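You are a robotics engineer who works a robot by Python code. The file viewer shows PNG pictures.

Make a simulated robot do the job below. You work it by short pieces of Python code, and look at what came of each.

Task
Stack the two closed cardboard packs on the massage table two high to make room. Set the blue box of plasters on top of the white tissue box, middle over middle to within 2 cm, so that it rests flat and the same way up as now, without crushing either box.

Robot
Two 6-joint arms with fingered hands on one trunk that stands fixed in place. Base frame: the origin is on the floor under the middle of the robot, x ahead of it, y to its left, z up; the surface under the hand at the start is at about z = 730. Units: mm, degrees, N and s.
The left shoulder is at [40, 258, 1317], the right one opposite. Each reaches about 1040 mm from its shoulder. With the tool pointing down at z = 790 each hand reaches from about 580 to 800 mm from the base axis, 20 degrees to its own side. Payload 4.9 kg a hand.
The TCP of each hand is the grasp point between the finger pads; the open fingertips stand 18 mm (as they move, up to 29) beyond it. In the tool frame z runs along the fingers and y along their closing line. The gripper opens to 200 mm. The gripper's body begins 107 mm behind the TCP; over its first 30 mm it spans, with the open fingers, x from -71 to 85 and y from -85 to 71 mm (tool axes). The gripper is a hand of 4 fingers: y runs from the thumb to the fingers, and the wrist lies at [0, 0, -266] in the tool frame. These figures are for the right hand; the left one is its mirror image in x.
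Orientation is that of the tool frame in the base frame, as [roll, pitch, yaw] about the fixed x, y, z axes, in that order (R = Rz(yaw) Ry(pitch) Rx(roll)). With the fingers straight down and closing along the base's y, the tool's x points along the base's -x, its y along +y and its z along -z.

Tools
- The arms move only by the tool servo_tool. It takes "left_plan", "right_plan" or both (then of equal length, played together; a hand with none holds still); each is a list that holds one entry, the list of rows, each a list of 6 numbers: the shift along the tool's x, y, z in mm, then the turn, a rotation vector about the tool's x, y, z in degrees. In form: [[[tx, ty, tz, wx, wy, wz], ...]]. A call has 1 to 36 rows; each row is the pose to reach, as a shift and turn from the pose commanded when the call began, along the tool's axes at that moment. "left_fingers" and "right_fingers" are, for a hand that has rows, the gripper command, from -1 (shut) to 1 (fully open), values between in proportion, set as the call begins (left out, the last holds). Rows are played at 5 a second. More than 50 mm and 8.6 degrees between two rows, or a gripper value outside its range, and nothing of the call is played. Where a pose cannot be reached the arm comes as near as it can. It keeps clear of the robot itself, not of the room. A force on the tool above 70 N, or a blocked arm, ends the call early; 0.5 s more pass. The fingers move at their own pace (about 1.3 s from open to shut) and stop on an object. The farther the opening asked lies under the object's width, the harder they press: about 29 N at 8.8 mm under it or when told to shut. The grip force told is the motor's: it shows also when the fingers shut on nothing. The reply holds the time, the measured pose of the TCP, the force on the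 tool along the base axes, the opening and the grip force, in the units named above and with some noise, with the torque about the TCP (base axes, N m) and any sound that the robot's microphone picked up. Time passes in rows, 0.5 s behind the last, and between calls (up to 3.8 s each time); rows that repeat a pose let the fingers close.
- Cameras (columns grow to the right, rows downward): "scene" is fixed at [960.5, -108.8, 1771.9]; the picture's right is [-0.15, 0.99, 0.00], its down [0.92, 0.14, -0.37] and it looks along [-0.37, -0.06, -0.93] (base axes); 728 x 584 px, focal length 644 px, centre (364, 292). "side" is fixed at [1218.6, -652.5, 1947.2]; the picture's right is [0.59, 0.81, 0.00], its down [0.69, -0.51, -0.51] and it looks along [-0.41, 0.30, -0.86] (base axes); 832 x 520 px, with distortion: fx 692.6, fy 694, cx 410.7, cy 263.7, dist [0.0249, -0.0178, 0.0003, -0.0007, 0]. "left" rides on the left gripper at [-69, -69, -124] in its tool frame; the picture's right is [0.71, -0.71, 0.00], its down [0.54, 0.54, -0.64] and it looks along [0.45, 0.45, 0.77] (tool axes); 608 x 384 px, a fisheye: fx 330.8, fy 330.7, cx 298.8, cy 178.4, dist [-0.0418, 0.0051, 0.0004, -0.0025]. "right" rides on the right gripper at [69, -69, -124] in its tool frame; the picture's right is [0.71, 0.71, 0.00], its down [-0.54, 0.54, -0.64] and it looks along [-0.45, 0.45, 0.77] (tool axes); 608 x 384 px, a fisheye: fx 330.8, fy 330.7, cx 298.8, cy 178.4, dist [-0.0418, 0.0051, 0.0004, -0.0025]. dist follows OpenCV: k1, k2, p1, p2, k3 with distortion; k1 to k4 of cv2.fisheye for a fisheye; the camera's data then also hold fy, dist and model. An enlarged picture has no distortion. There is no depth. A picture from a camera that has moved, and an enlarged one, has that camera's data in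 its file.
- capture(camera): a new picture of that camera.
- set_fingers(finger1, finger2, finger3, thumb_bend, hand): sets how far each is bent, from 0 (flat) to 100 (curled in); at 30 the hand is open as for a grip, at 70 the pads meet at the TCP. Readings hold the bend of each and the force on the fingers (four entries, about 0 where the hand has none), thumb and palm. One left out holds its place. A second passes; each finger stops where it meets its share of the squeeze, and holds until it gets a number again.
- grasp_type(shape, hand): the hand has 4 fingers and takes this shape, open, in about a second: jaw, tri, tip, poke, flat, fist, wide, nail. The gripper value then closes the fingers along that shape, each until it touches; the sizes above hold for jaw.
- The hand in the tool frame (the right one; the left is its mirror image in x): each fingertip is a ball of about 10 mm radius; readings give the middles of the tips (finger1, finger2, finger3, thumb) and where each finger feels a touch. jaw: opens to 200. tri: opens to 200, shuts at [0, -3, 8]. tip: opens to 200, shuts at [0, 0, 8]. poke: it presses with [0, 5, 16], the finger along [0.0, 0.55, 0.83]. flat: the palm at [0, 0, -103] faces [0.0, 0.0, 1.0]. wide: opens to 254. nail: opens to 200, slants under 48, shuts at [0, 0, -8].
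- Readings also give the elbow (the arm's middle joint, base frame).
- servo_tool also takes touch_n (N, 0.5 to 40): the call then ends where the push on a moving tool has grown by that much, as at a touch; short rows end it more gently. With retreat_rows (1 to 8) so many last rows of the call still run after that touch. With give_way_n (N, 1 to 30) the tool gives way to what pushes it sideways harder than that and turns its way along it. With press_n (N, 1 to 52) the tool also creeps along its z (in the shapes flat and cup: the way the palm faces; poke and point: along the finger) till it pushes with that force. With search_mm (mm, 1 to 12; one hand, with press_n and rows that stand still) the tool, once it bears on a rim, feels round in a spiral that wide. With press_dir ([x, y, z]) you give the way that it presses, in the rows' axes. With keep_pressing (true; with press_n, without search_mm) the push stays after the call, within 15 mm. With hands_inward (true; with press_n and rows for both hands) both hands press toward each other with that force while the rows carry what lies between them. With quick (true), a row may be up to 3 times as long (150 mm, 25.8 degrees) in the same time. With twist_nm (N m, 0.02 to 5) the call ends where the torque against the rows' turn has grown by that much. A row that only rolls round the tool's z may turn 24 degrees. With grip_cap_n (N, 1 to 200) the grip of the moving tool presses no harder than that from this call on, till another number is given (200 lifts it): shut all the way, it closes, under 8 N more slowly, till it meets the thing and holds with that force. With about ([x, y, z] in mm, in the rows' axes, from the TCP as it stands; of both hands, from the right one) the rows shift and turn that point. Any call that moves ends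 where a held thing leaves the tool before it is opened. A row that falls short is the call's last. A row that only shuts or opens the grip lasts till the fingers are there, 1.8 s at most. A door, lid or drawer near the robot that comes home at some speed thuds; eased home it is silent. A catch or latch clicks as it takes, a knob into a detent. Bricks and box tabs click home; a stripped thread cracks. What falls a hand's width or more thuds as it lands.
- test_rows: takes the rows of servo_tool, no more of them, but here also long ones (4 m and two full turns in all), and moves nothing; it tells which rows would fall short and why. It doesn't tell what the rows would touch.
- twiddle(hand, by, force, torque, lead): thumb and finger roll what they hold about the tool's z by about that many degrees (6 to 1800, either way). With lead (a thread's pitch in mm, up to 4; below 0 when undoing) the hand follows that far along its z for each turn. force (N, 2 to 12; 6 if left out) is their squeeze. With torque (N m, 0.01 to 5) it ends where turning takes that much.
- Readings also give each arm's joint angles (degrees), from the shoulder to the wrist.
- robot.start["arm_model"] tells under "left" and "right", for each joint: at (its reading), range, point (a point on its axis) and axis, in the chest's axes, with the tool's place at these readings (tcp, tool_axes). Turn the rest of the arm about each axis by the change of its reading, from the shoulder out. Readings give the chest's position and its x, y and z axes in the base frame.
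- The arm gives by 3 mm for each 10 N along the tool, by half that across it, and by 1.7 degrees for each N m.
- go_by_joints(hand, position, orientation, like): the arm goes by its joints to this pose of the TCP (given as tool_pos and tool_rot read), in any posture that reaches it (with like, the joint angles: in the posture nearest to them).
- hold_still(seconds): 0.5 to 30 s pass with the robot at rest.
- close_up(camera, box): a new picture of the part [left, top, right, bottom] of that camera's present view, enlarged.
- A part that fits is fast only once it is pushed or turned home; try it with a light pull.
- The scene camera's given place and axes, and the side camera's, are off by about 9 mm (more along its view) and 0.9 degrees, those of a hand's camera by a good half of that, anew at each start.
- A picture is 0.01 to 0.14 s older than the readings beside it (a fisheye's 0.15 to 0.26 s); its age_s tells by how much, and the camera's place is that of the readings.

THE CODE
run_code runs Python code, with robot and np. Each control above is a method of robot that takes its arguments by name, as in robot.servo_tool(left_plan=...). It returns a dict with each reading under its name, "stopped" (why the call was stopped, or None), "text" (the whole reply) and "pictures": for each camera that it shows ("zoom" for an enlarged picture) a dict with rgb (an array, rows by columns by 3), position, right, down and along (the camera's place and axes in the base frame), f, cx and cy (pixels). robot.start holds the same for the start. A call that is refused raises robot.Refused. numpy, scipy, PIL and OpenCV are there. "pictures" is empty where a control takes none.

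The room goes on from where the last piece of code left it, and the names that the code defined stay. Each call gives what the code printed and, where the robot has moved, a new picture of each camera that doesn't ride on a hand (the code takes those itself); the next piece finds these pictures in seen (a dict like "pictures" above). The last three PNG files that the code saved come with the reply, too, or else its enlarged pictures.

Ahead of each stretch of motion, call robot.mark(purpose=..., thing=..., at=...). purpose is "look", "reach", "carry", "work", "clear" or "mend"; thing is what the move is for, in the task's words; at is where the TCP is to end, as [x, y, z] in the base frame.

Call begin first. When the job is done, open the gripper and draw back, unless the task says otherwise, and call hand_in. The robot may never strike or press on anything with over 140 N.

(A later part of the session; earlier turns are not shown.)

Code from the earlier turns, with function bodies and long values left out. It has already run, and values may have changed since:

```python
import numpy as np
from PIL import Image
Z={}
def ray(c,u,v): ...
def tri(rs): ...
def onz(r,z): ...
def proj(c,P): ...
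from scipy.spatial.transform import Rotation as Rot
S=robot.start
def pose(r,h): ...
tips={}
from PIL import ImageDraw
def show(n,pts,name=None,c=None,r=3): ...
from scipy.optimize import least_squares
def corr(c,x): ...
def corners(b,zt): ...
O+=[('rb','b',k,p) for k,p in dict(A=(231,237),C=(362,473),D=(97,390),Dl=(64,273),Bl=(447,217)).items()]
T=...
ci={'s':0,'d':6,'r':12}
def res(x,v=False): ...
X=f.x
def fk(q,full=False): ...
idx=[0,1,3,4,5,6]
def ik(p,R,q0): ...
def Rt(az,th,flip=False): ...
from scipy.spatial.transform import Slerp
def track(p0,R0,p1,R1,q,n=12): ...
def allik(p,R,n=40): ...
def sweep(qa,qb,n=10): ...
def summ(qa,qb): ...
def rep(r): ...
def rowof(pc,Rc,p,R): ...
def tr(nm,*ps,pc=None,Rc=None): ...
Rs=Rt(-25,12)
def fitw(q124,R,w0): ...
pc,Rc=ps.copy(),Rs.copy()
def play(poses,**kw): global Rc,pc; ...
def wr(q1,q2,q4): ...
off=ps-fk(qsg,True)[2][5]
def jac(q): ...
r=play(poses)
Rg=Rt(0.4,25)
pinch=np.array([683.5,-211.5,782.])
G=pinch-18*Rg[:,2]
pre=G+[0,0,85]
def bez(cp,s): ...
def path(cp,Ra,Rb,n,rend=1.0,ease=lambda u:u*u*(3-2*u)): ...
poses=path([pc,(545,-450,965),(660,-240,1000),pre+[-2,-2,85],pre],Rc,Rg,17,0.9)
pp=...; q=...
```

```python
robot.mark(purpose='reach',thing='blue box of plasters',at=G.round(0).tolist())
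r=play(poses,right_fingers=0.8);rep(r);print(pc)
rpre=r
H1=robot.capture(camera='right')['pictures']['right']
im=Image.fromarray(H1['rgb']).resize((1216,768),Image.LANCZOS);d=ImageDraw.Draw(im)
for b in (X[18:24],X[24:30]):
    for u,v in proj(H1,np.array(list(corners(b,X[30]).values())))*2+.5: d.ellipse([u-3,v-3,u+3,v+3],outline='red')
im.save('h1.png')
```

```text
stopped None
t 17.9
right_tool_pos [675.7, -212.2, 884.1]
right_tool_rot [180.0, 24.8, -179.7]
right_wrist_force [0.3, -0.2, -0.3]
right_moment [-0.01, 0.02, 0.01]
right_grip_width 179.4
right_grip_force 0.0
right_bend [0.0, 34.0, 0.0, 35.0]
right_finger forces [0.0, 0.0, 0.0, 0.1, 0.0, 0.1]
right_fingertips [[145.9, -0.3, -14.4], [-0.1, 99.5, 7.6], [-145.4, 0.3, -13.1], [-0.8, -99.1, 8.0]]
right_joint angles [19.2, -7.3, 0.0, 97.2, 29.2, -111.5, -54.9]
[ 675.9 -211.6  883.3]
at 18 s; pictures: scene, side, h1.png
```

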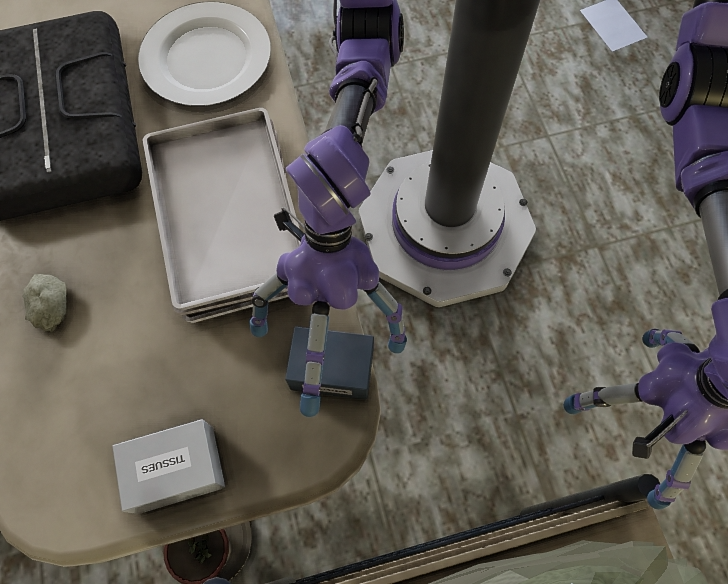

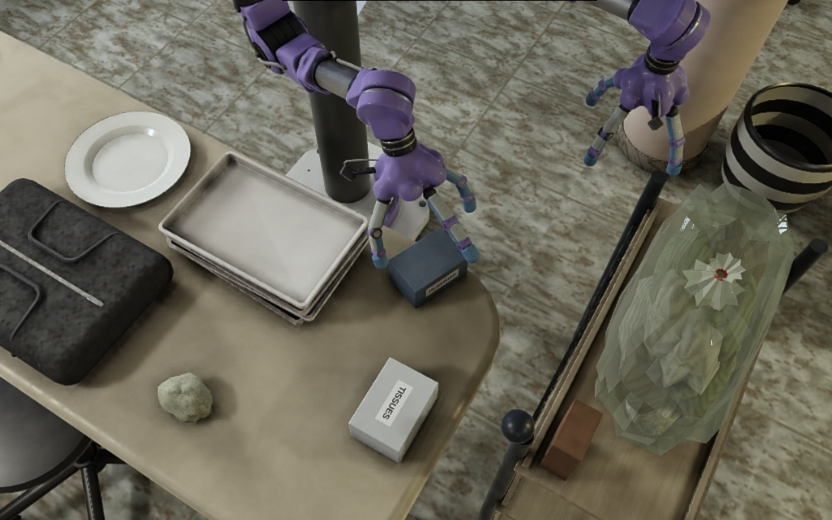

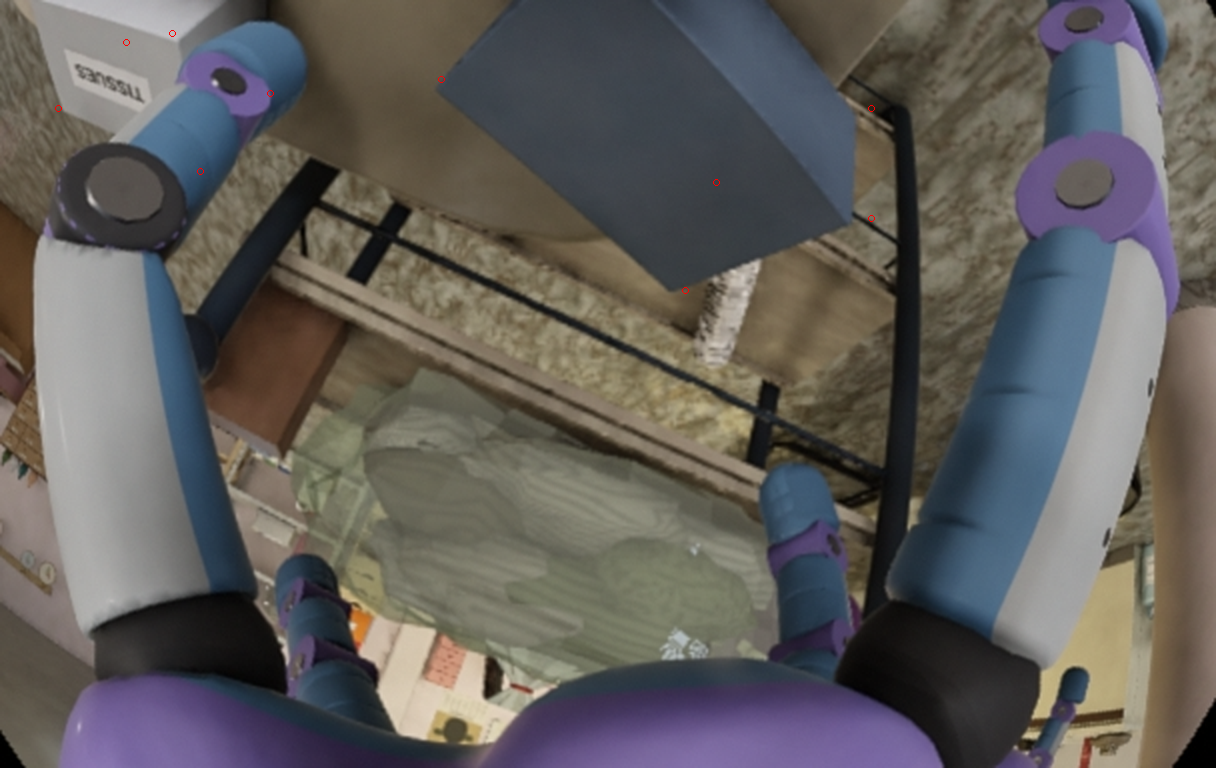

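```python
p,R=pose(r,'right');tips['pre']=p+np.array(r['right_fingertips'])@R.T
Z['sp']=robot.close_up(camera='scene',box=[235,285,425,430])['pictures']['zoom']
Z['dp']=robot.close_up(camera='side',box=[350,180,510,310])['pictures']['zoom']
Z['h1']=H1
for n in ['sp','dp']:
    show(n,np.r_[tips['pre'],np.array(list(corners(X[18:24],X[30]).values()))],c=corr(Z[n],X[ci[n[0]]:ci[n[0]]+6]))
    print(n,proj(corr(Z[n],X[ci[n[0]]:ci[n[0]]+6]),tips['pre']))
print(proj(H1,tips['pre'])*2)
```

```text
sp [[409.  -70.1]
 [610.4 245.8]
 [288.  487. ]
 [103.  188.5]]
dp [[227.6  69.8]
 [570.9 110.7]
 [588.1 309.2]
 [231.  327.4]]
[[1116.2  -21.8]
 [ 807.3  487.6]
 [ 315.   580.2]
 [ 270.9   62.3]]
at 18 s; pictures: sp.png, dp.png
```

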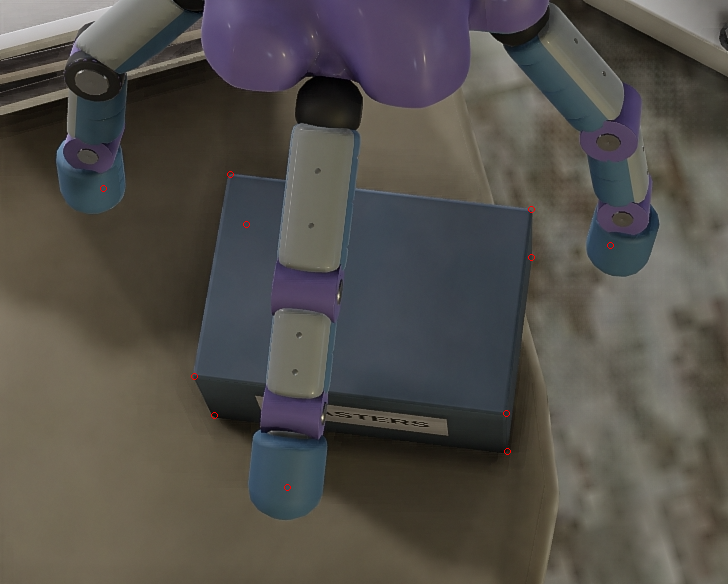

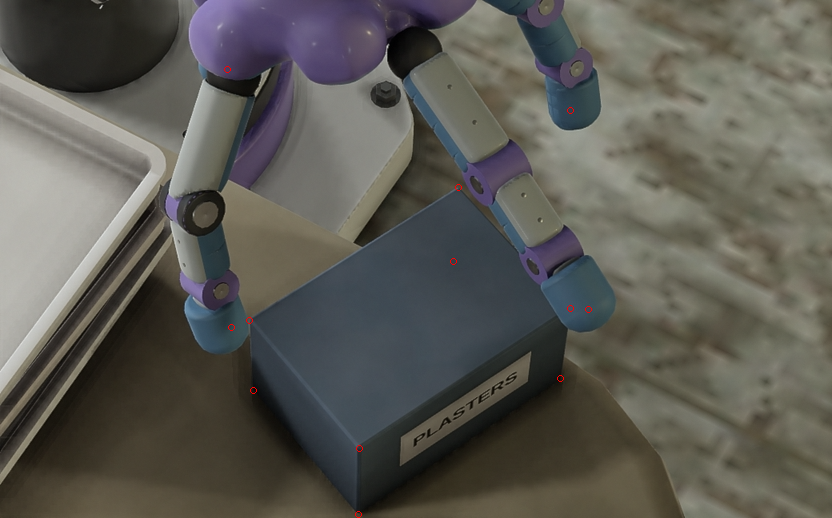

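```python
def corrh(c,x):
    B=np.stack([c['right'],c['down'],c['along']],1)
    return corr(c,np.r_[B@x[:3],B@x[3:6]])
def cam(n,x):
    return corrh(Z[n],x[12:18]) if n[0] in 'rh' else corr(Z[n],x[ci[n[0]]:ci[n[0]]+6])
O2=O+[('h1','b',k,((u-.5)/2,(v-.5)/2)) for k,(u,v) in dict(D=(437,88),C=(674,292),B=(853,223),Bl=(855,116)).items()]
T2=T+[('sp','pre',1,(621,244)),('sp','pre',2,(286,485)),('sp','pre',3,(92,182)),('dp','pre',1,(575,104)),('dp','pre',2,(587,303)),('dp','pre',3,(220,325))]
cen={'left':pose(S,'left'),'right':pose(S,'right'),'pre':pose(rpre,'right')}
def res2(x,v=False):
    r=[];B={'b':corners(x[18:24],x[30]),'w':corners(x[24:30],x[30])}
    for n,o,k,p in O2:
        e=proj(cam(n,x),B[o][k])[0]-p;r+=list(e/(.8 if n[0]=='h' else 2.))
        if v and n[0] in 'rh':print(n,k,e.round(1))
    for n,h,i,p in T2:
        p0_,R_=cen[h];t=R_.T@(tips[h][i]-p0_);t[:2]*=1+x[31]/np.linalg.norm(t[:2])
        e=proj(cam(n,x),p0_+R_@t)[0]-p;r+=list(e/3.)
        if v:print(n,i,e.round(1))
    r+=list(x[:18]/np.array(([8]*3+[.7]*3)*2+[4]*3+[.4]*3))
    return np.array(r)
f=least_squares(res2,np.r_[X,3]);X2=f.x;res2(X2,True)
sd=np.sqrt(np.diag(np.linalg.inv(f.jac.T@f.jac)))
print(X2[:18].reshape(3,6));print(X2[18:24],X2[24:30],X2[30:]);print(sd[18:])
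sc=corr(S['pictures']['scene'],X2[0:6]);sdc=corr(S['pictures']['side'],X2[6:12])
Z['te']=robot.close_up(camera='side',box=[330,170,450,270])['pictures']['zoom']
show('te',np.array([[538,-213,730],[538,-213,748],[562,-264,828]]),c=cam('d',X2) if False else corr(Z['te'],X2[6:12]))
```

```text
rw A [0.7 0.3]
rw B [-2.7 -1.1]
rw C [-0.9  1.3]
rw D [1.6 1. ]
rw Al [1.6 0.2]
rw Bl [ 0.9 -0.5]
rb A [-1. -0.]
rb C [1.3 0.2]
rb D [-0.5  1. ]
rb Dl [ 0.3 -1.6]
rb Bl [-1.9 -0.6]
h1 D [-0.2 -0.2]
h1 C [-0.3  0.2]
h1 B [-0.1  0.2]
h1 Bl [ 1.3 -0.5]
sr 0 [-2.  -0.2]
sr 1 [-0.8 -1.4]
sr 2 [ 4.9 -2.7]
sl 3 [-1.5 -1.8]
sl 0 [ 2.  -2.6]
sl 2 [ 1.3 -2.5]
dr 1 [-2.8 -2.7]
dr 2 [ 0.4 -2.9]
dr 3 [-1.6  0.7]
dl 2 [-1.9 -2. ]
dl 3 [-2.3  1. ]
dl 0 [0.3 0.9]
sp 1 [-1.7 -0.8]
sp 2 [-1.6  5.7]
sp 3 [2.1 1.5]
dp 1 [ 0.1 -0.1]
dp 2 [2.8 5.2]
dp 3 [3.  2.8]
[[ 6.2  2.3 15.5 -0.8  0.2 -1.2]
 [11.  -0.7  4.4 -0.1  0.  -0.2]
 [ 4.  -0.6 -6.8  0.1 -0.  -0.4]]
[ 687.4 -211.7    0.4   88.2  129.1   69. ] [ 884.2 -435.5   24.1   98.7  139.    69.9] [728.    3.7]
[0.7 0.4 0.1 0.4 0.4 0.6 0.7 0.5 0.1 0.4 0.4 0.7 1.5 0.3]
at 18 s; pictures: te.png
```

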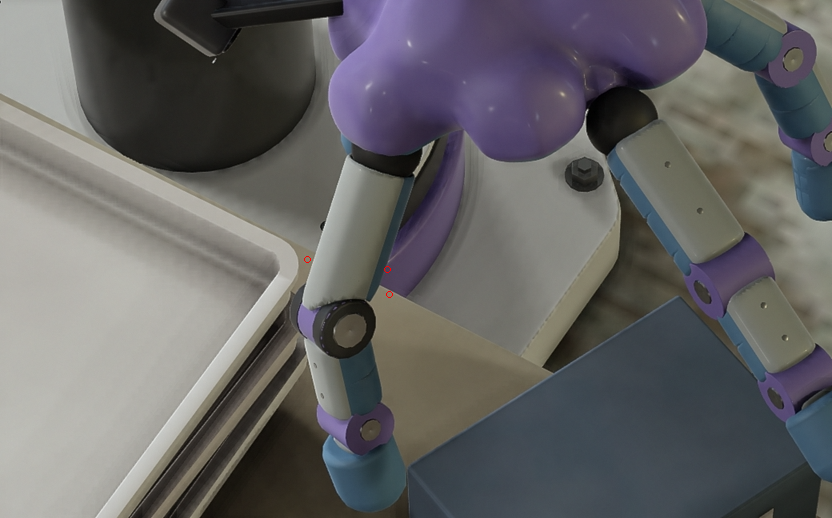

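```python
Rg=Rt(0.4,22);pinch=np.array([686.0,-211.7,781.]);G=pinch-8*Rg[:,2]
poses=path([pc,G+[0,0,45],G],Rc,Rg,7,0.7)
tr('down',*poses,pc=pc,Rc=Rc)
t=robot.test_rows(right_plan=[[rowof(pc,Rc,p,R) for p,R in poses]])
assert t['text'].startswith('every row')
robot.mark(purpose='reach',thing='blue box of plasters',at=G.round(0).tolist())
r=play(poses);rep(r);print(pc)
Image.fromarray(robot.close_up(camera='side',box=[340,180,510,320])['pictures']['zoom']['rgb']).save('a.png')
Image.fromarray(robot.capture(camera='right')['pictures']['right']['rgb']).resize((1216,768),Image.LANCZOS).save('b.png')
```

```text
down every row is in reach | tips: [[542.0, -213.0, 747.0], [685.0, -112.0, 781.0], [813.0, -211.0, 855.0], [687.0, -312.0, 781.0]]
stopped None
t 19.8
right_tool_pos [686.7, -215.7, 804.3]
right_tool_rot [-174.9, 22.5, -177.5]
right_wrist_force [2.2, -0.1, 24.1]
right_moment [-2.81, -0.05, 0.17]
right_grip_width 183.4
right_grip_force 0.0
right_bend [0.0, 34.0, 0.0, 33.0]
right_finger forces [0.1, 0.0, 0.0, 0.1, 23.9, 0.0]
right_fingertips [[145.9, -0.3, -14.4], [-0.1, 99.5, 7.6], [-145.4, 0.3, -13.1], [-0.3, -107.2, 6.4]]
right_joint angles [19.0, -8.1, 0.0, 85.8, 17.9, -98.8, -60.9]
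[ 683.  -211.7  788.4]
at 20 s; pictures: scene, side, a.png, b.png
```

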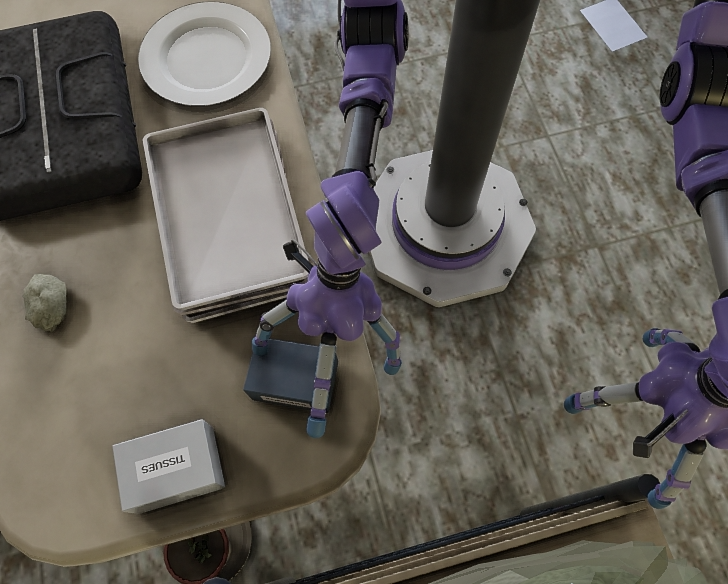

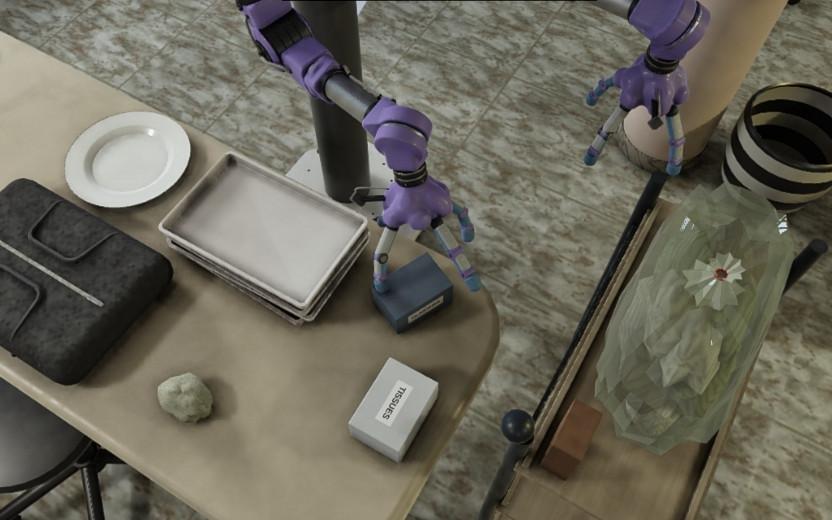

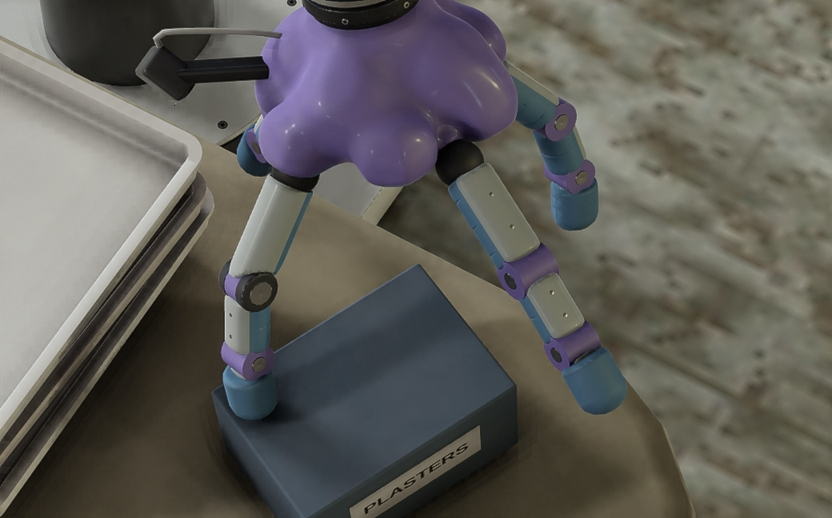

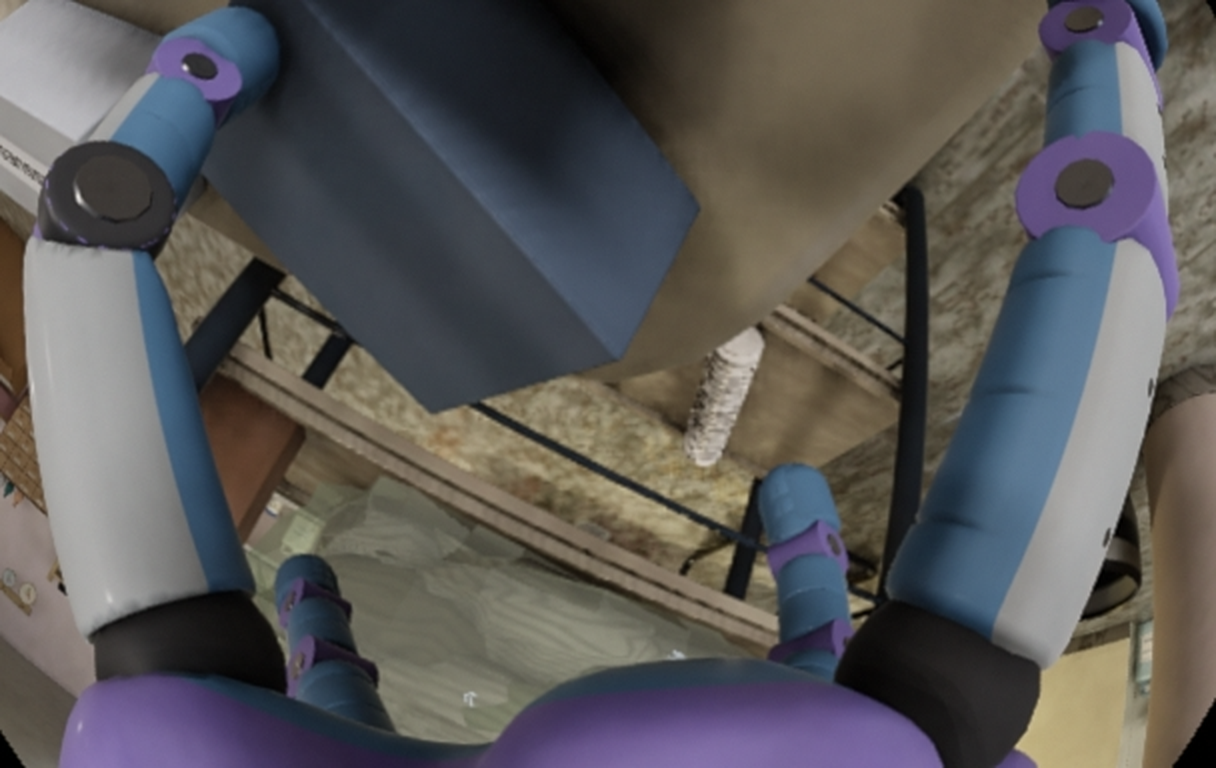

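```python
print(r['text'])
Z['s2']=robot.close_up(camera='scene',box=[230,320,360,424])['pictures']['zoom']
Z['d2']=robot.close_up(camera='side',box=[350,245,480,345])['pictures']['zoom']
Image.fromarray(Z['s2']['rgb']).save('a.png');Image.fromarray(Z['d2']['rgb']).save('b.png')
```

```text
t: 19.8
left_tool_pos: [736.1, 258.2, 893.1]
left_tool_rot: [-180.0, 0.1, -180.0]
left_wrist_force: [0.2, -0.5, 0.3]
left_moment: [0.06, 0.0, 0.0]
left_grip_width: 199.7
left_grip_force: 0.1
left_shape: jaw
left_bend: [30.0, 30.0, 30.0, 30.0]
left_finger forces: [0.1, 0.1, 0.0, 0.0, 0.1, 0.0]
left_fingertips: [[-110.4, 0.1, 8.4], [0.3, 110.3, 8.2], [110.5, -0.2, 8.2], [0.0, -110.2, 7.6]]
left_joint angles: [48.8, 0.0, 0.0, 55.1, 47.5, -130.8, 137.6]
left_elbow: [342.9, 259.9, 1092.9]
right_tool_pos: [686.7, -215.7, 804.3]
right_tool_rot: [-174.9, 22.5, -177.5]
right_wrist_force: [2.2, -0.1, 24.1]
right_moment: [-2.81, -0.05, 0.17]
right_grip_width: 183.4
right_grip_force: 0.0
right_shape: tip
right_bend: [0.0, 34.0, 0.0, 33.0]
right_finger forces: [0.1, 0.0, 0.0, 0.1, 23.9, 0.0]
right_fingertips: [[145.9, -0.3, -14.4], [-0.1, 99.5, 7.6], [-145.4, 0.3, -13.1], [-0.3, -107.2, 6.4]]
right_touch: [-, -, -, [6.3, -115.0, 13.8]]
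right_joint angles: [19.0, -8.1, 0.0, 85.8, 17.9, -98.8, -60.9]
right_elbow: [191.3, -206.0, 976.4]
right joints allow a turn about the tool's z of: [230.0, -110.0]
chest position: [-1.5, 1.3, 1317.1]
chest axes: [[1.0, -0.0001, 0.0007], [0.0001, 1.0, -0.0004], [-0.0007, 0.0004, 1.0]]
at 20 s; pictures: a.png, b.png
```

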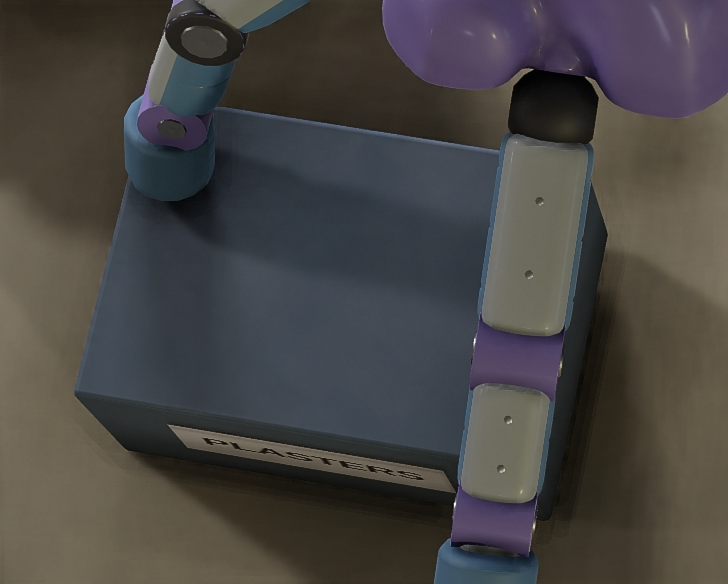

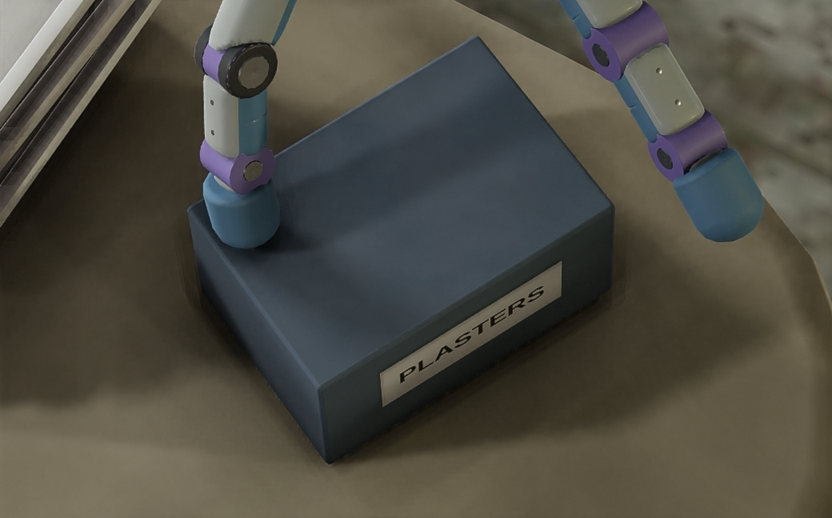

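```python
p,R=pose(r,'right');print('touch',p+R@[6.3,-115,13.8])
up=pc+[0,0,50]
robot.mark(purpose='mend',thing='blue box of plasters',at=up.round(0).tolist())
r=play([(pc+[0,0,22],Rc),(pc+[0,0,42],Rc),(up,Rc)]);rep(r)
Z['s3']=robot.close_up(camera='scene',box=[230,320,360,424])['pictures']['zoom']
Z['d3']=robot.close_up(camera='side',box=[350,245,480,345])['pictures']['zoom']
Z['h3']=robot.capture(camera='right')['pictures']['right']
Image.fromarray(Z['s3']['rgb']).save('a.png');Image.fromarray(Z['d3']['rgb']).save('b.png');Image.fromarray(Z['h3']['rgb']).resize((1216,768),Image.LANCZOS).save('c.png')
```

```text
touch [ 687.3 -331.6  798.6]
stopped None
t 21.2
right_tool_pos [682.7, -212.9, 839.5]
right_tool_rot [-179.9, 21.9, -179.6]
right_wrist_force [0.1, -0.7, -0.4]
right_moment [0.0, 0.0, 0.0]
right_grip_width 178.3
right_grip_force 0.0
right_bend [0.0, 34.0, 0.0, 35.0]
right_finger forces [0.0, 0.0, 0.0, 0.0, 0.1, 0.0]
right_fingertips [[145.9, -0.3, -14.4], [-0.1, 99.5, 7.6], [-145.4, 0.3, -13.1], [-0.2, -99.1, 7.7]]
right_joint angles [20.1, -6.3, 0.0, 90.1, 27.9, -107.0, -56.3]
at 21 s; pictures: scene, side, a.png, b.png, c.png
```

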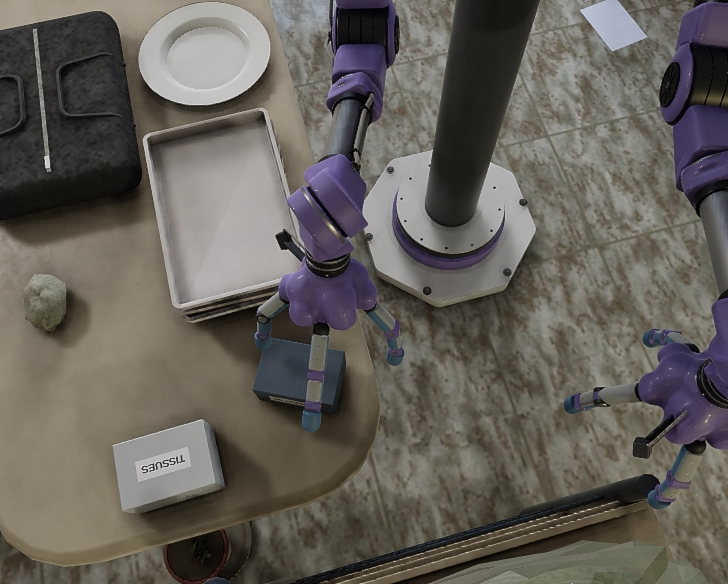

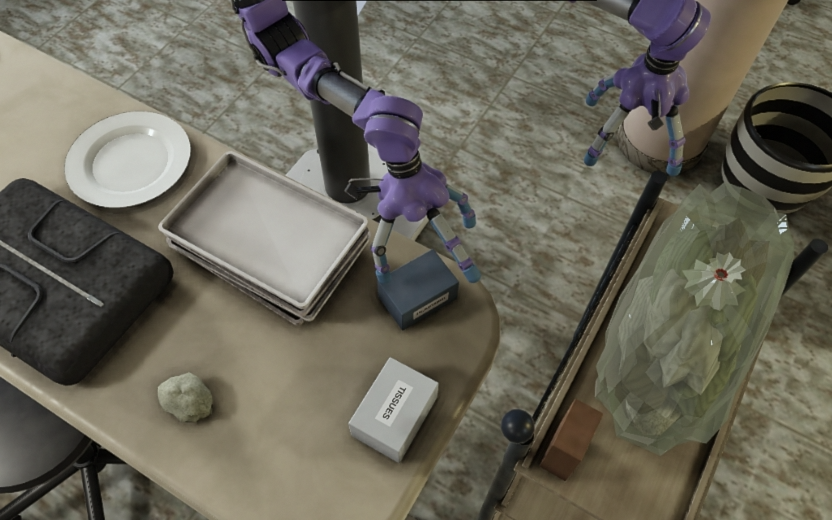

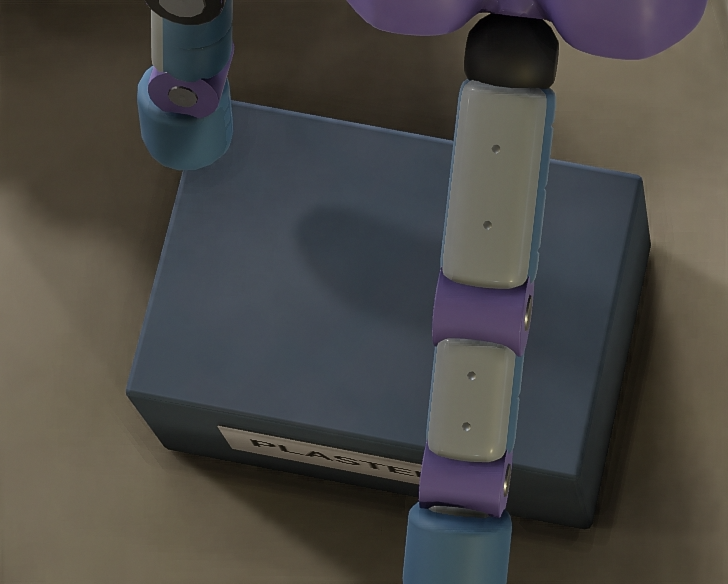

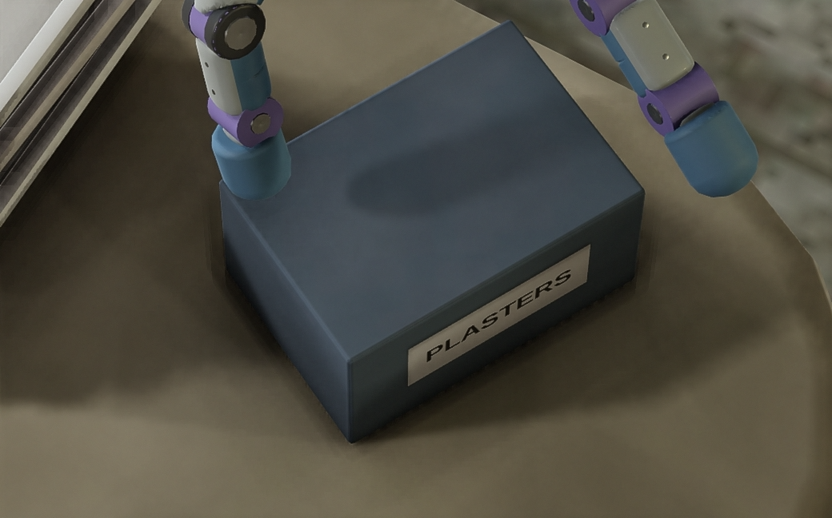

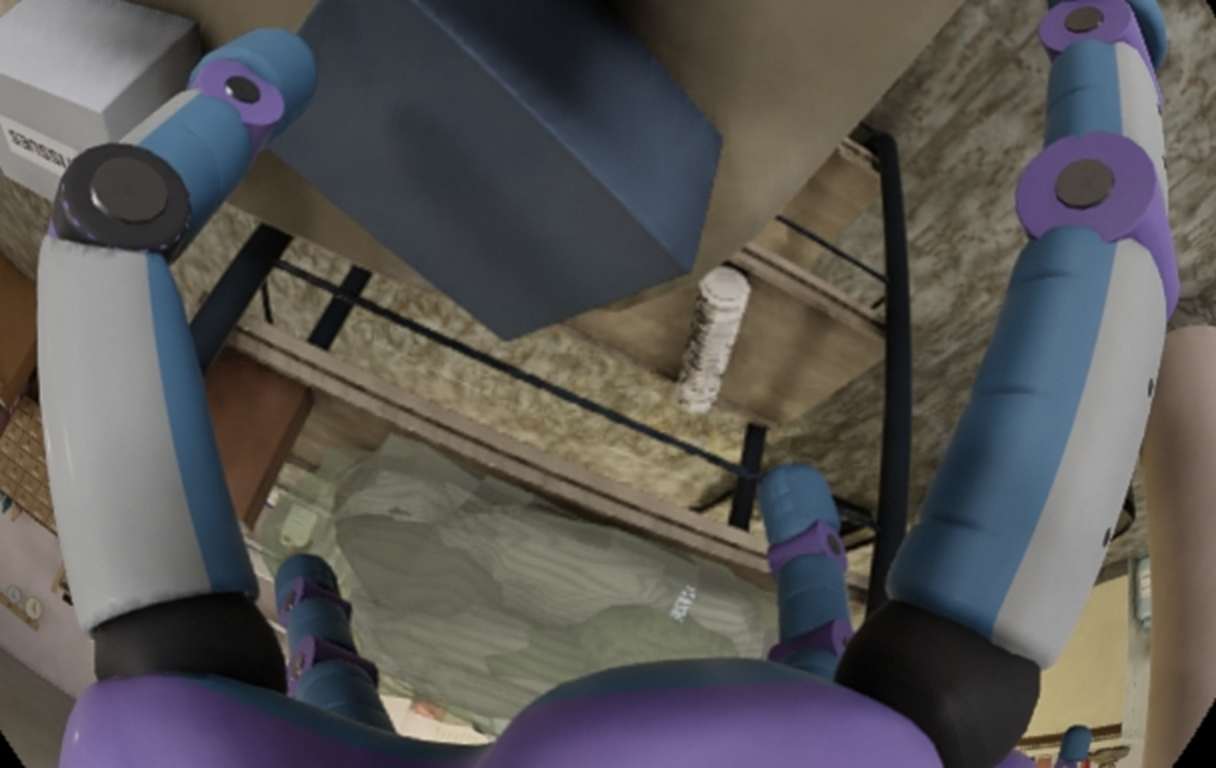

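```python
ZT=729.0
def fitbox(ob,b0,zt,free_z=False):
    def f(y):
        B=corners([y[0],y[1],y[2],*b0[3:]],y[3] if free_z else zt);o=[]
        for n,k,p in ob: o+=list((proj(cam(n,X2),B[k])[0]-p)/(.8 if n[0]=='h' else 2))
        return np.array(o)
    s=least_squares(f,[*b0[:3],zt]);return s.x,s.fun
h=lambda u,v:((u-.5)/2,(v-.5)/2)
ob=[('s3','B',(641,176)),('s3','C',(577,475)),('s3','D',(126,392)),('s3','Dl',(167,449)),('s3','Cl',(592,528)),('s3','Bl',(652,249)),
('d3','B',(512,20)),('d3','C',(646,192)),('d3','D',(350,360)),('d3','Dl',(352,443)),('d3','A',(219,183)),('d3','Cl',(637,280)),
('h3','C',h(508,341)),('h3','B',h(692,272)),('h3','Bl',h(723,139))]
bb,e=fitbox(ob,X2[18:24],X2[30],True);print(bb,e)
for a,b in [((309,276),(369,221)),((176,308),(309,309))]: print('tray',tri([ray(sc,*a),ray(sdc,*b)]))
print('tray rim',[onz(ray(sdc,*p),827).round(0)[:2].tolist() for p in [(369,222),(355,243),(335,273),(311,307)]])
print('tray low',[onz(ray(sdc,*p),765).round(0)[:2].tolist() for p in [(370,240),(350,266),(325,298),(303,324)]])
```

```text
[ 715.6 -257.5   -3.5  729.6] [ 0.4  0.9 -0.1  1.9 -0.1  0.1 -0.3 -1.1 -0.7  0.5 -0.4 -2.5  0.5 -0.4
  0.4 -0.9  0.2  0.8  0.3  0.7  1.2 -1.  -0.4 -0.9 -0.2  0.3 -0.3 -0.9
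  0.4 -0.7]
tray (array([ 563. , -264.4,  825.5]), [0.7, 0.7])
tray (array([ 652. , -463.7,  828.1]), [5.3, 5.3])
tray rim [[565.0, -266.0], [589.0, -316.0], [622.0, -383.0], [656.0, -457.0]]
tray low [[566.0, -268.0], [593.0, -335.0], [624.0, -414.0], [646.0, -478.0]]
at 21 s; pictures: none, as the robot has not moved
```

```python
Rg=Rt(-3.5,29);ex=np.array([np.cos(np.radians(-3.5)),np.sin(np.radians(-3.5)),0])
pinch=np.array([715.6,-257.5,782.5])-2*ex;G=pinch-8*Rg[:,2];print(G)
robot.mark(purpose='reach',thing='blue box of plasters',at=G.round(0).tolist())
r=robot.set_fingers(finger1=46.5,hand='right');rep(r)
print((G+np.array(r['right_fingertips'])@Rg.T).round(1))
Z['d4']=robot.close_up(camera='side',box=[350,245,480,345])['pictures']['zoom']
show('d4',np.array(list(corners([*bb[:3],*X2[21:24]],bb[3]).values())),c=cam('d4',X2))
poses=path([pc,G-72*Rg[:,2]+[0,0,-8],G-60*Rg[:,2]+[0,0,-5],G],Rc,Rg,10,0.6,ease=lambda u:u)
for p,R in poses: print(p.round(0),(p+np.array(r['right_fingertips'])@R.T).round(0)[[0,1,3]].tolist())
tr('in',*poses,pc=pc,Rc=Rc)
```

```text
[ 709.7 -257.1  789.5]
stopped None
t 22.5
right_tool_pos [682.7, -213.0, 839.5]
right_tool_rot [-179.9, 21.9, -179.6]
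right_wrist_force [-0.5, 0.0, 0.0]
right_moment [-0.04, -0.01, 0.01]
right_grip_width 127.6
right_grip_force 0.1
right_bend [33.0, 34.0, 0.0, 34.0]
right_finger forces [0.0, 0.0, 0.0, 0.1, 0.0, 0.0]
right_fingertips [[103.1, 0.1, 11.4], [-0.1, 99.5, 7.6], [-145.4, 0.3, -13.1], [-0.6, -99.7, 8.2]]
right_joint angles [20.1, -6.2, 0.0, 90.1, 28.0, -107.0, -56.3]
[[ 625.3 -251.9  729.5]
 [ 719.6 -158.1  782.9]
 [ 830.3 -264.2  871.4]
 [ 708.1 -356.9  782.6]]
[ 681. -221.  840.] [[591.0, -220.0, 789.0], [685.0, -121.0, 833.0], [685.0, -321.0, 832.0]]
[ 680. -230.  840.] [[591.0, -229.0, 787.0], [685.0, -131.0, 833.0], [682.0, -330.0, 833.0]]
[ 680. -240.  840.] [[592.0, -237.0, 785.0], [686.0, -140.0, 833.0], [681.0, -339.0, 833.0]]
[ 681. -248.  836.] [[594.0, -245.0, 780.0], [689.0, -149.0, 829.0], [682.0, -348.0, 829.0]]
[ 685. -253.  829.] [[600.0, -248.0, 771.0], [694.0, -154.0, 822.0], [685.0, -353.0, 822.0]]
[ 690. -255.  821.] [[606.0, -250.0, 761.0], [700.0, -156.0, 815.0], [688.0, -355.0, 815.0]]
[ 695. -256.  813.] [[610.0, -251.0, 754.0], [705.0, -157.0, 807.0], [693.0, -356.0, 807.0]]
[ 700. -256.  805.] [[615.0, -251.0, 746.0], [710.0, -157.0, 799.0], [698.0, -356.0, 799.0]]
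[ 705. -257.  798.] [[620.0, -252.0, 738.0], [715.0, -158.0, 791.0], [703.0, -357.0, 791.0]]
[ 710. -257.  789.] [[625.0, -252.0, 730.0], [720.0, -158.0, 783.0], [708.0, -357.0, 783.0]]
in every row is in reach | tips: [[626.0, -252.0, 730.0], [720.0, -158.0, 782.0], [831.0, -264.0, 872.0], [708.0, -357.0, 782.0]]
at 23 s; pictures: scene, side, d4.png
```

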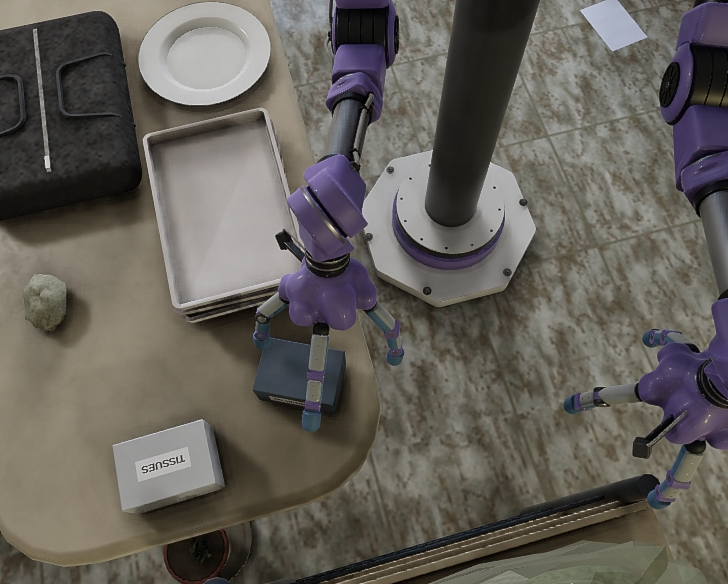

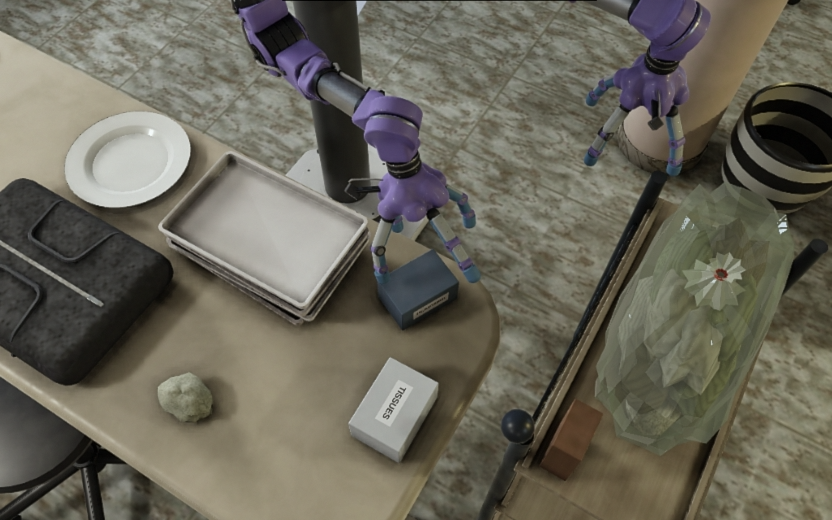

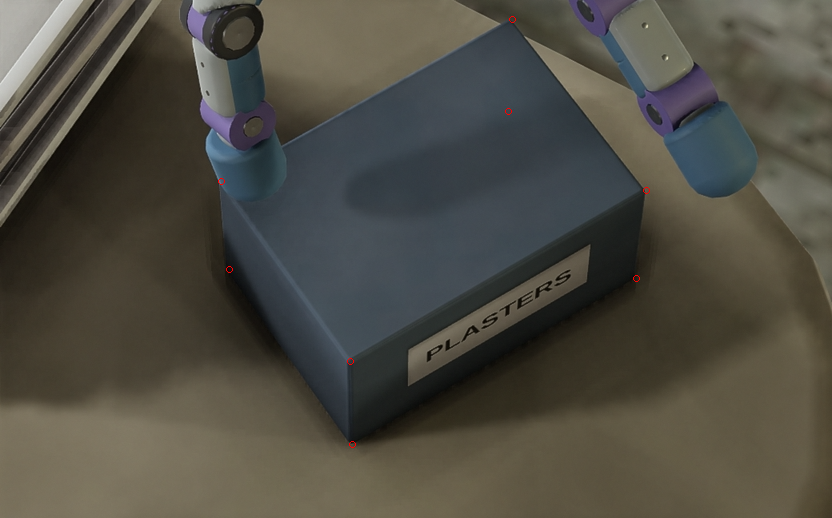

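```python
r=robot.hold_still(seconds=0.5);rep(r);print((G+np.array(r['right_fingertips'])@Rg.T).round(1))
```

```text
stopped None
t 23.0
right_tool_pos [682.6, -212.9, 839.5]
right_tool_rot [-179.9, 21.9, -179.6]
right_wrist_force [-0.3, -0.1, -0.8]
right_moment [0.02, 0.01, 0.01]
right_grip_width 121.4
right_grip_force 0.2
right_bend [37.0, 34.0, 0.0, 32.0]
right_finger forces [0.1, 0.0, 0.0, 0.0, 0.1, 0.0]
right_fingertips [[92.6, 0.7, 11.6], [-0.1, 99.5, 7.6], [-145.4, 0.3, -13.1], [-0.6, -99.7, 8.2]]
right_joint angles [20.1, -6.3, 0.0, 90.1, 28.0, -107.0, -56.3]
[[ 634.5 -251.8  734.5]
 [ 719.6 -158.1  782.9]
 [ 830.3 -264.2  871.4]
 [ 708.1 -356.9  782.6]]
at 23 s; pictures: scene, side
```

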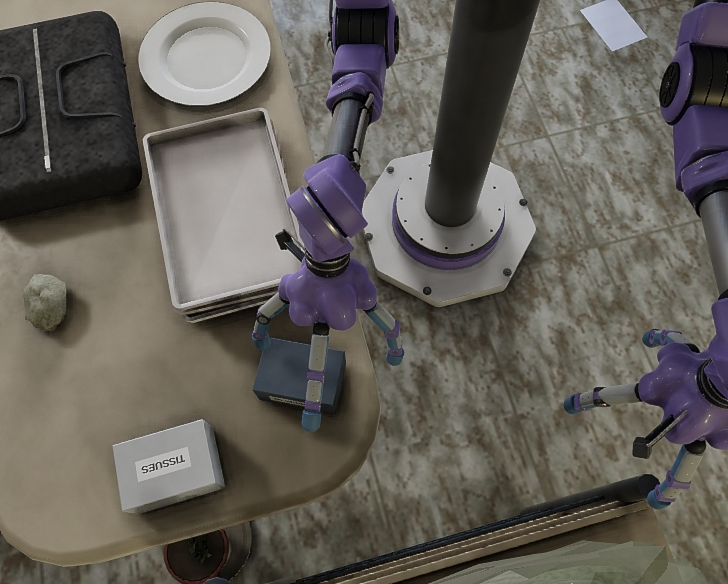

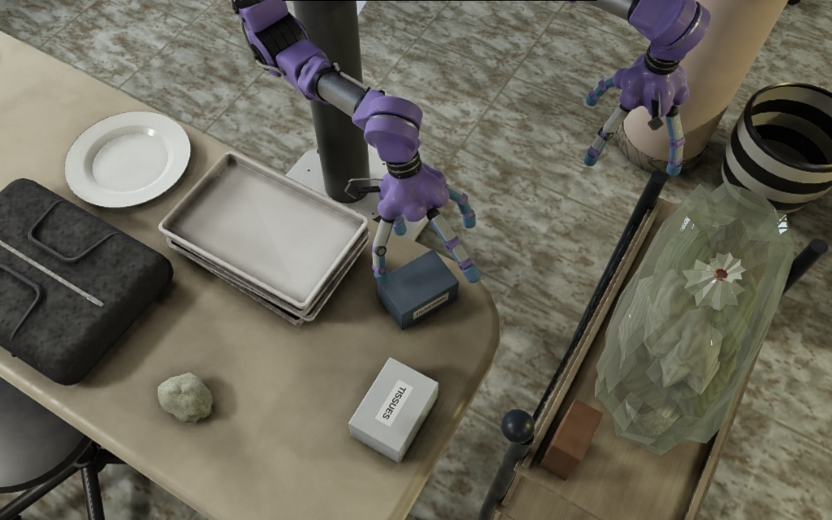

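```python
pre=G+[-7,0.4,45]
poses=path([pc,(695,-228,841),(700,-252,842),pre],Rc,Rg,6,1.0)
robot.mark(purpose='reach',thing='blue box of plasters',at=G.round(0).tolist())
r=play(poses,grip_cap_n=8);rep(r);print(pc);print((G+np.array(r['right_fingertips'])@Rg.T).round(1))
Z['d4']=robot.close_up(camera='side',box=[340,200,500,345])['pictures']['zoom']
Z['h4']=robot.capture(camera='right')['pictures']['right']
cb=np.array(list(corners([*bb[:3],*X2[21:24]],bb[3]).values()))
show('d4',cb,c=cam('d4',X2))
def showh(n,pts,name='h.png'):
    im=Image.fromarray(Z[n]['rgb']).resize((1216,768),Image.LANCZOS);d=ImageDraw.Draw(im)
    for u,v in proj(cam(n,X2),pts)*2+.5: d.ellipse([u-3,v-3,u+3,v+3],outline='red')
    im.save(name)
showh('h4',cb)
```

```text
stopped None
t 24.8
right_tool_pos [703.6, -257.3, 835.0]
right_tool_rot [-179.8, 29.0, 176.8]
right_wrist_force [-0.3, 0.7, 0.6]
right_moment [-0.04, 0.03, -0.02]
right_grip_width 114.9
right_grip_force 0.0
right_bend [40.0, 34.0, 0.0, 32.0]
right_finger forces [0.1, 0.0, 0.1, 0.1, 0.0, 0.0]
right_fingertips [[82.3, -0.1, 12.0], [-0.1, 99.5, 7.6], [-145.4, 0.3, -13.1], [-0.6, -99.7, 8.2]]
right_joint angles [18.2, -1.3, 0.0, 90.2, 25.6, -95.4, -58.0]
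[ 702.7 -256.7  834.5]
[[ 643.7 -253.2  739.1]
 [ 719.6 -158.1  782.9]
 [ 830.3 -264.2  871.4]
 [ 708.1 -356.9  782.6]]
at 25 s; pictures: scene, side, d4.png, h.png
```

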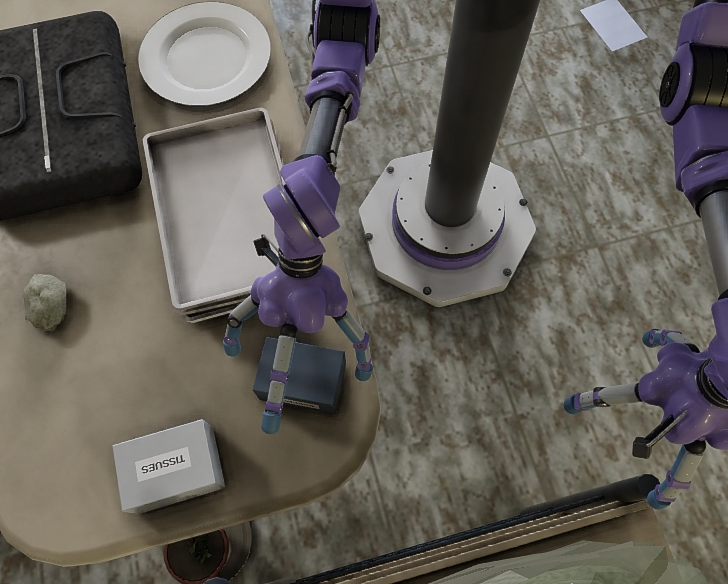

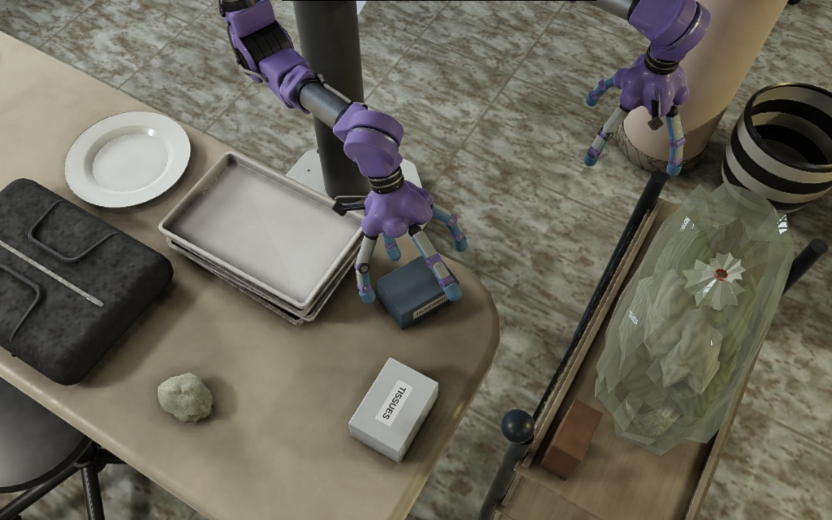

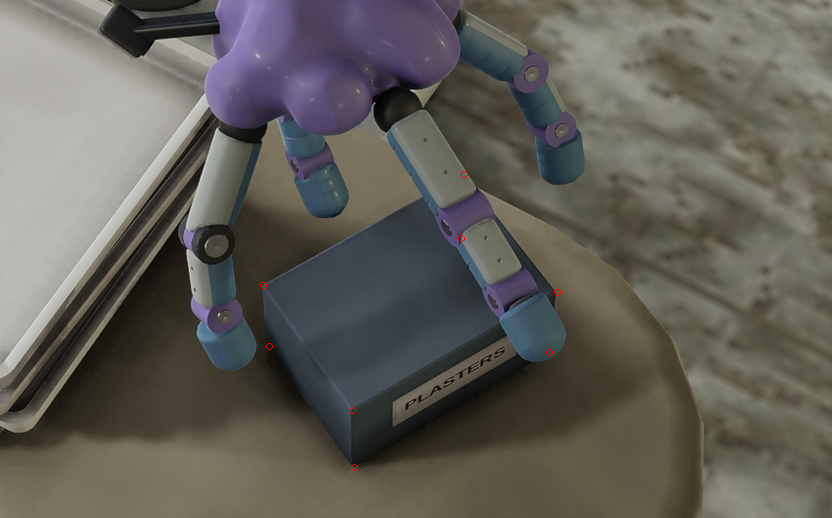

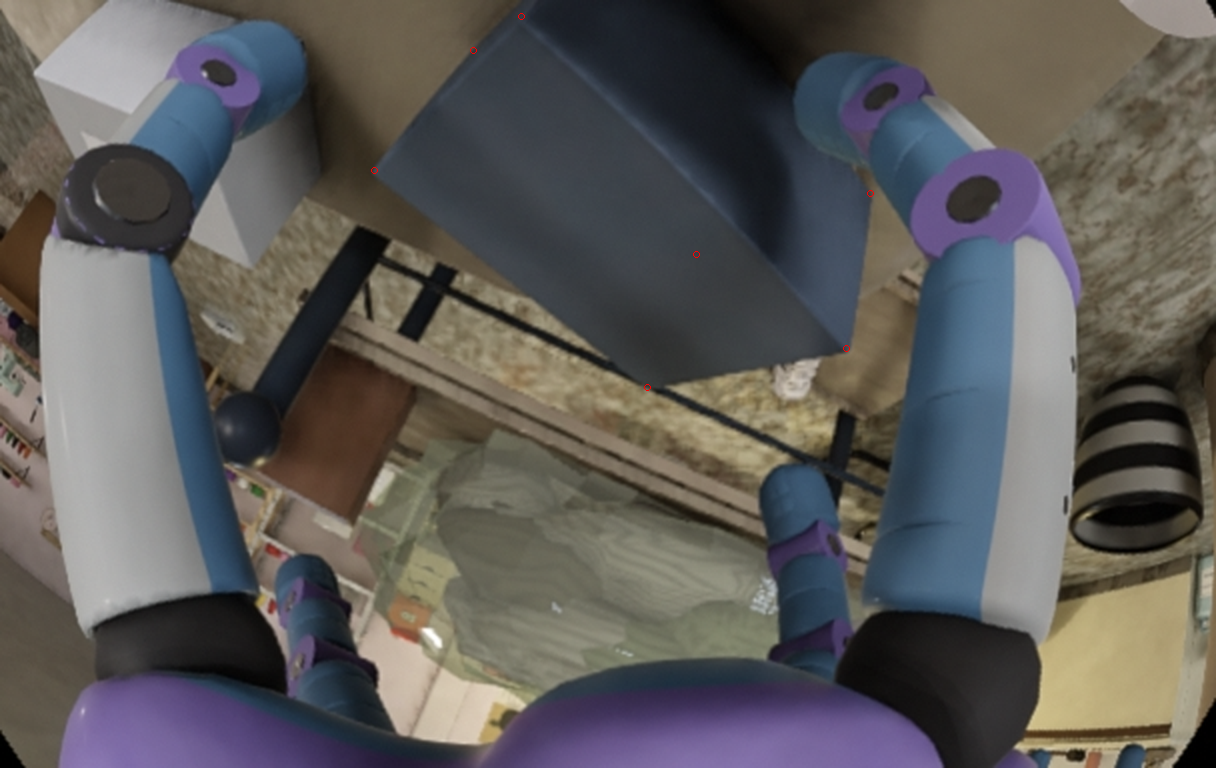

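```python
r=robot.set_fingers(finger1=48,finger2=37,thumb_bend=37,hand='right');rep(r);print((G+np.array(r['right_fingertips'])@Rg.T).round(1))
```

```text
stopped None
t 26.1
right_tool_pos [703.6, -257.2, 835.0]
right_tool_rot [-179.8, 29.0, 176.8]
right_wrist_force [-0.5, -0.2, 0.1]
right_moment [0.01, -0.01, 0.01]
right_grip_width 107.5
right_grip_force 0.0
right_bend [45.0, 37.0, 0.0, 33.0]
right_finger forces [0.1, 0.1, 0.0, 0.0, 0.1, 0.0]
right_fingertips [[72.6, 0.3, 11.5], [0.1, 93.3, 8.1], [-145.4, 0.3, -13.1], [-0.1, -99.2, 8.7]]
right_joint angles [18.2, -1.3, 0.0, 90.2, 25.5, -95.4, -58.0]
[[ 651.9 -253.3  744.2]
 [ 719.3 -164.2  782.4]
 [ 830.3 -264.2  871.4]
 [ 708.  -356.4  781.9]]
at 26 s; pictures: scene, side
```

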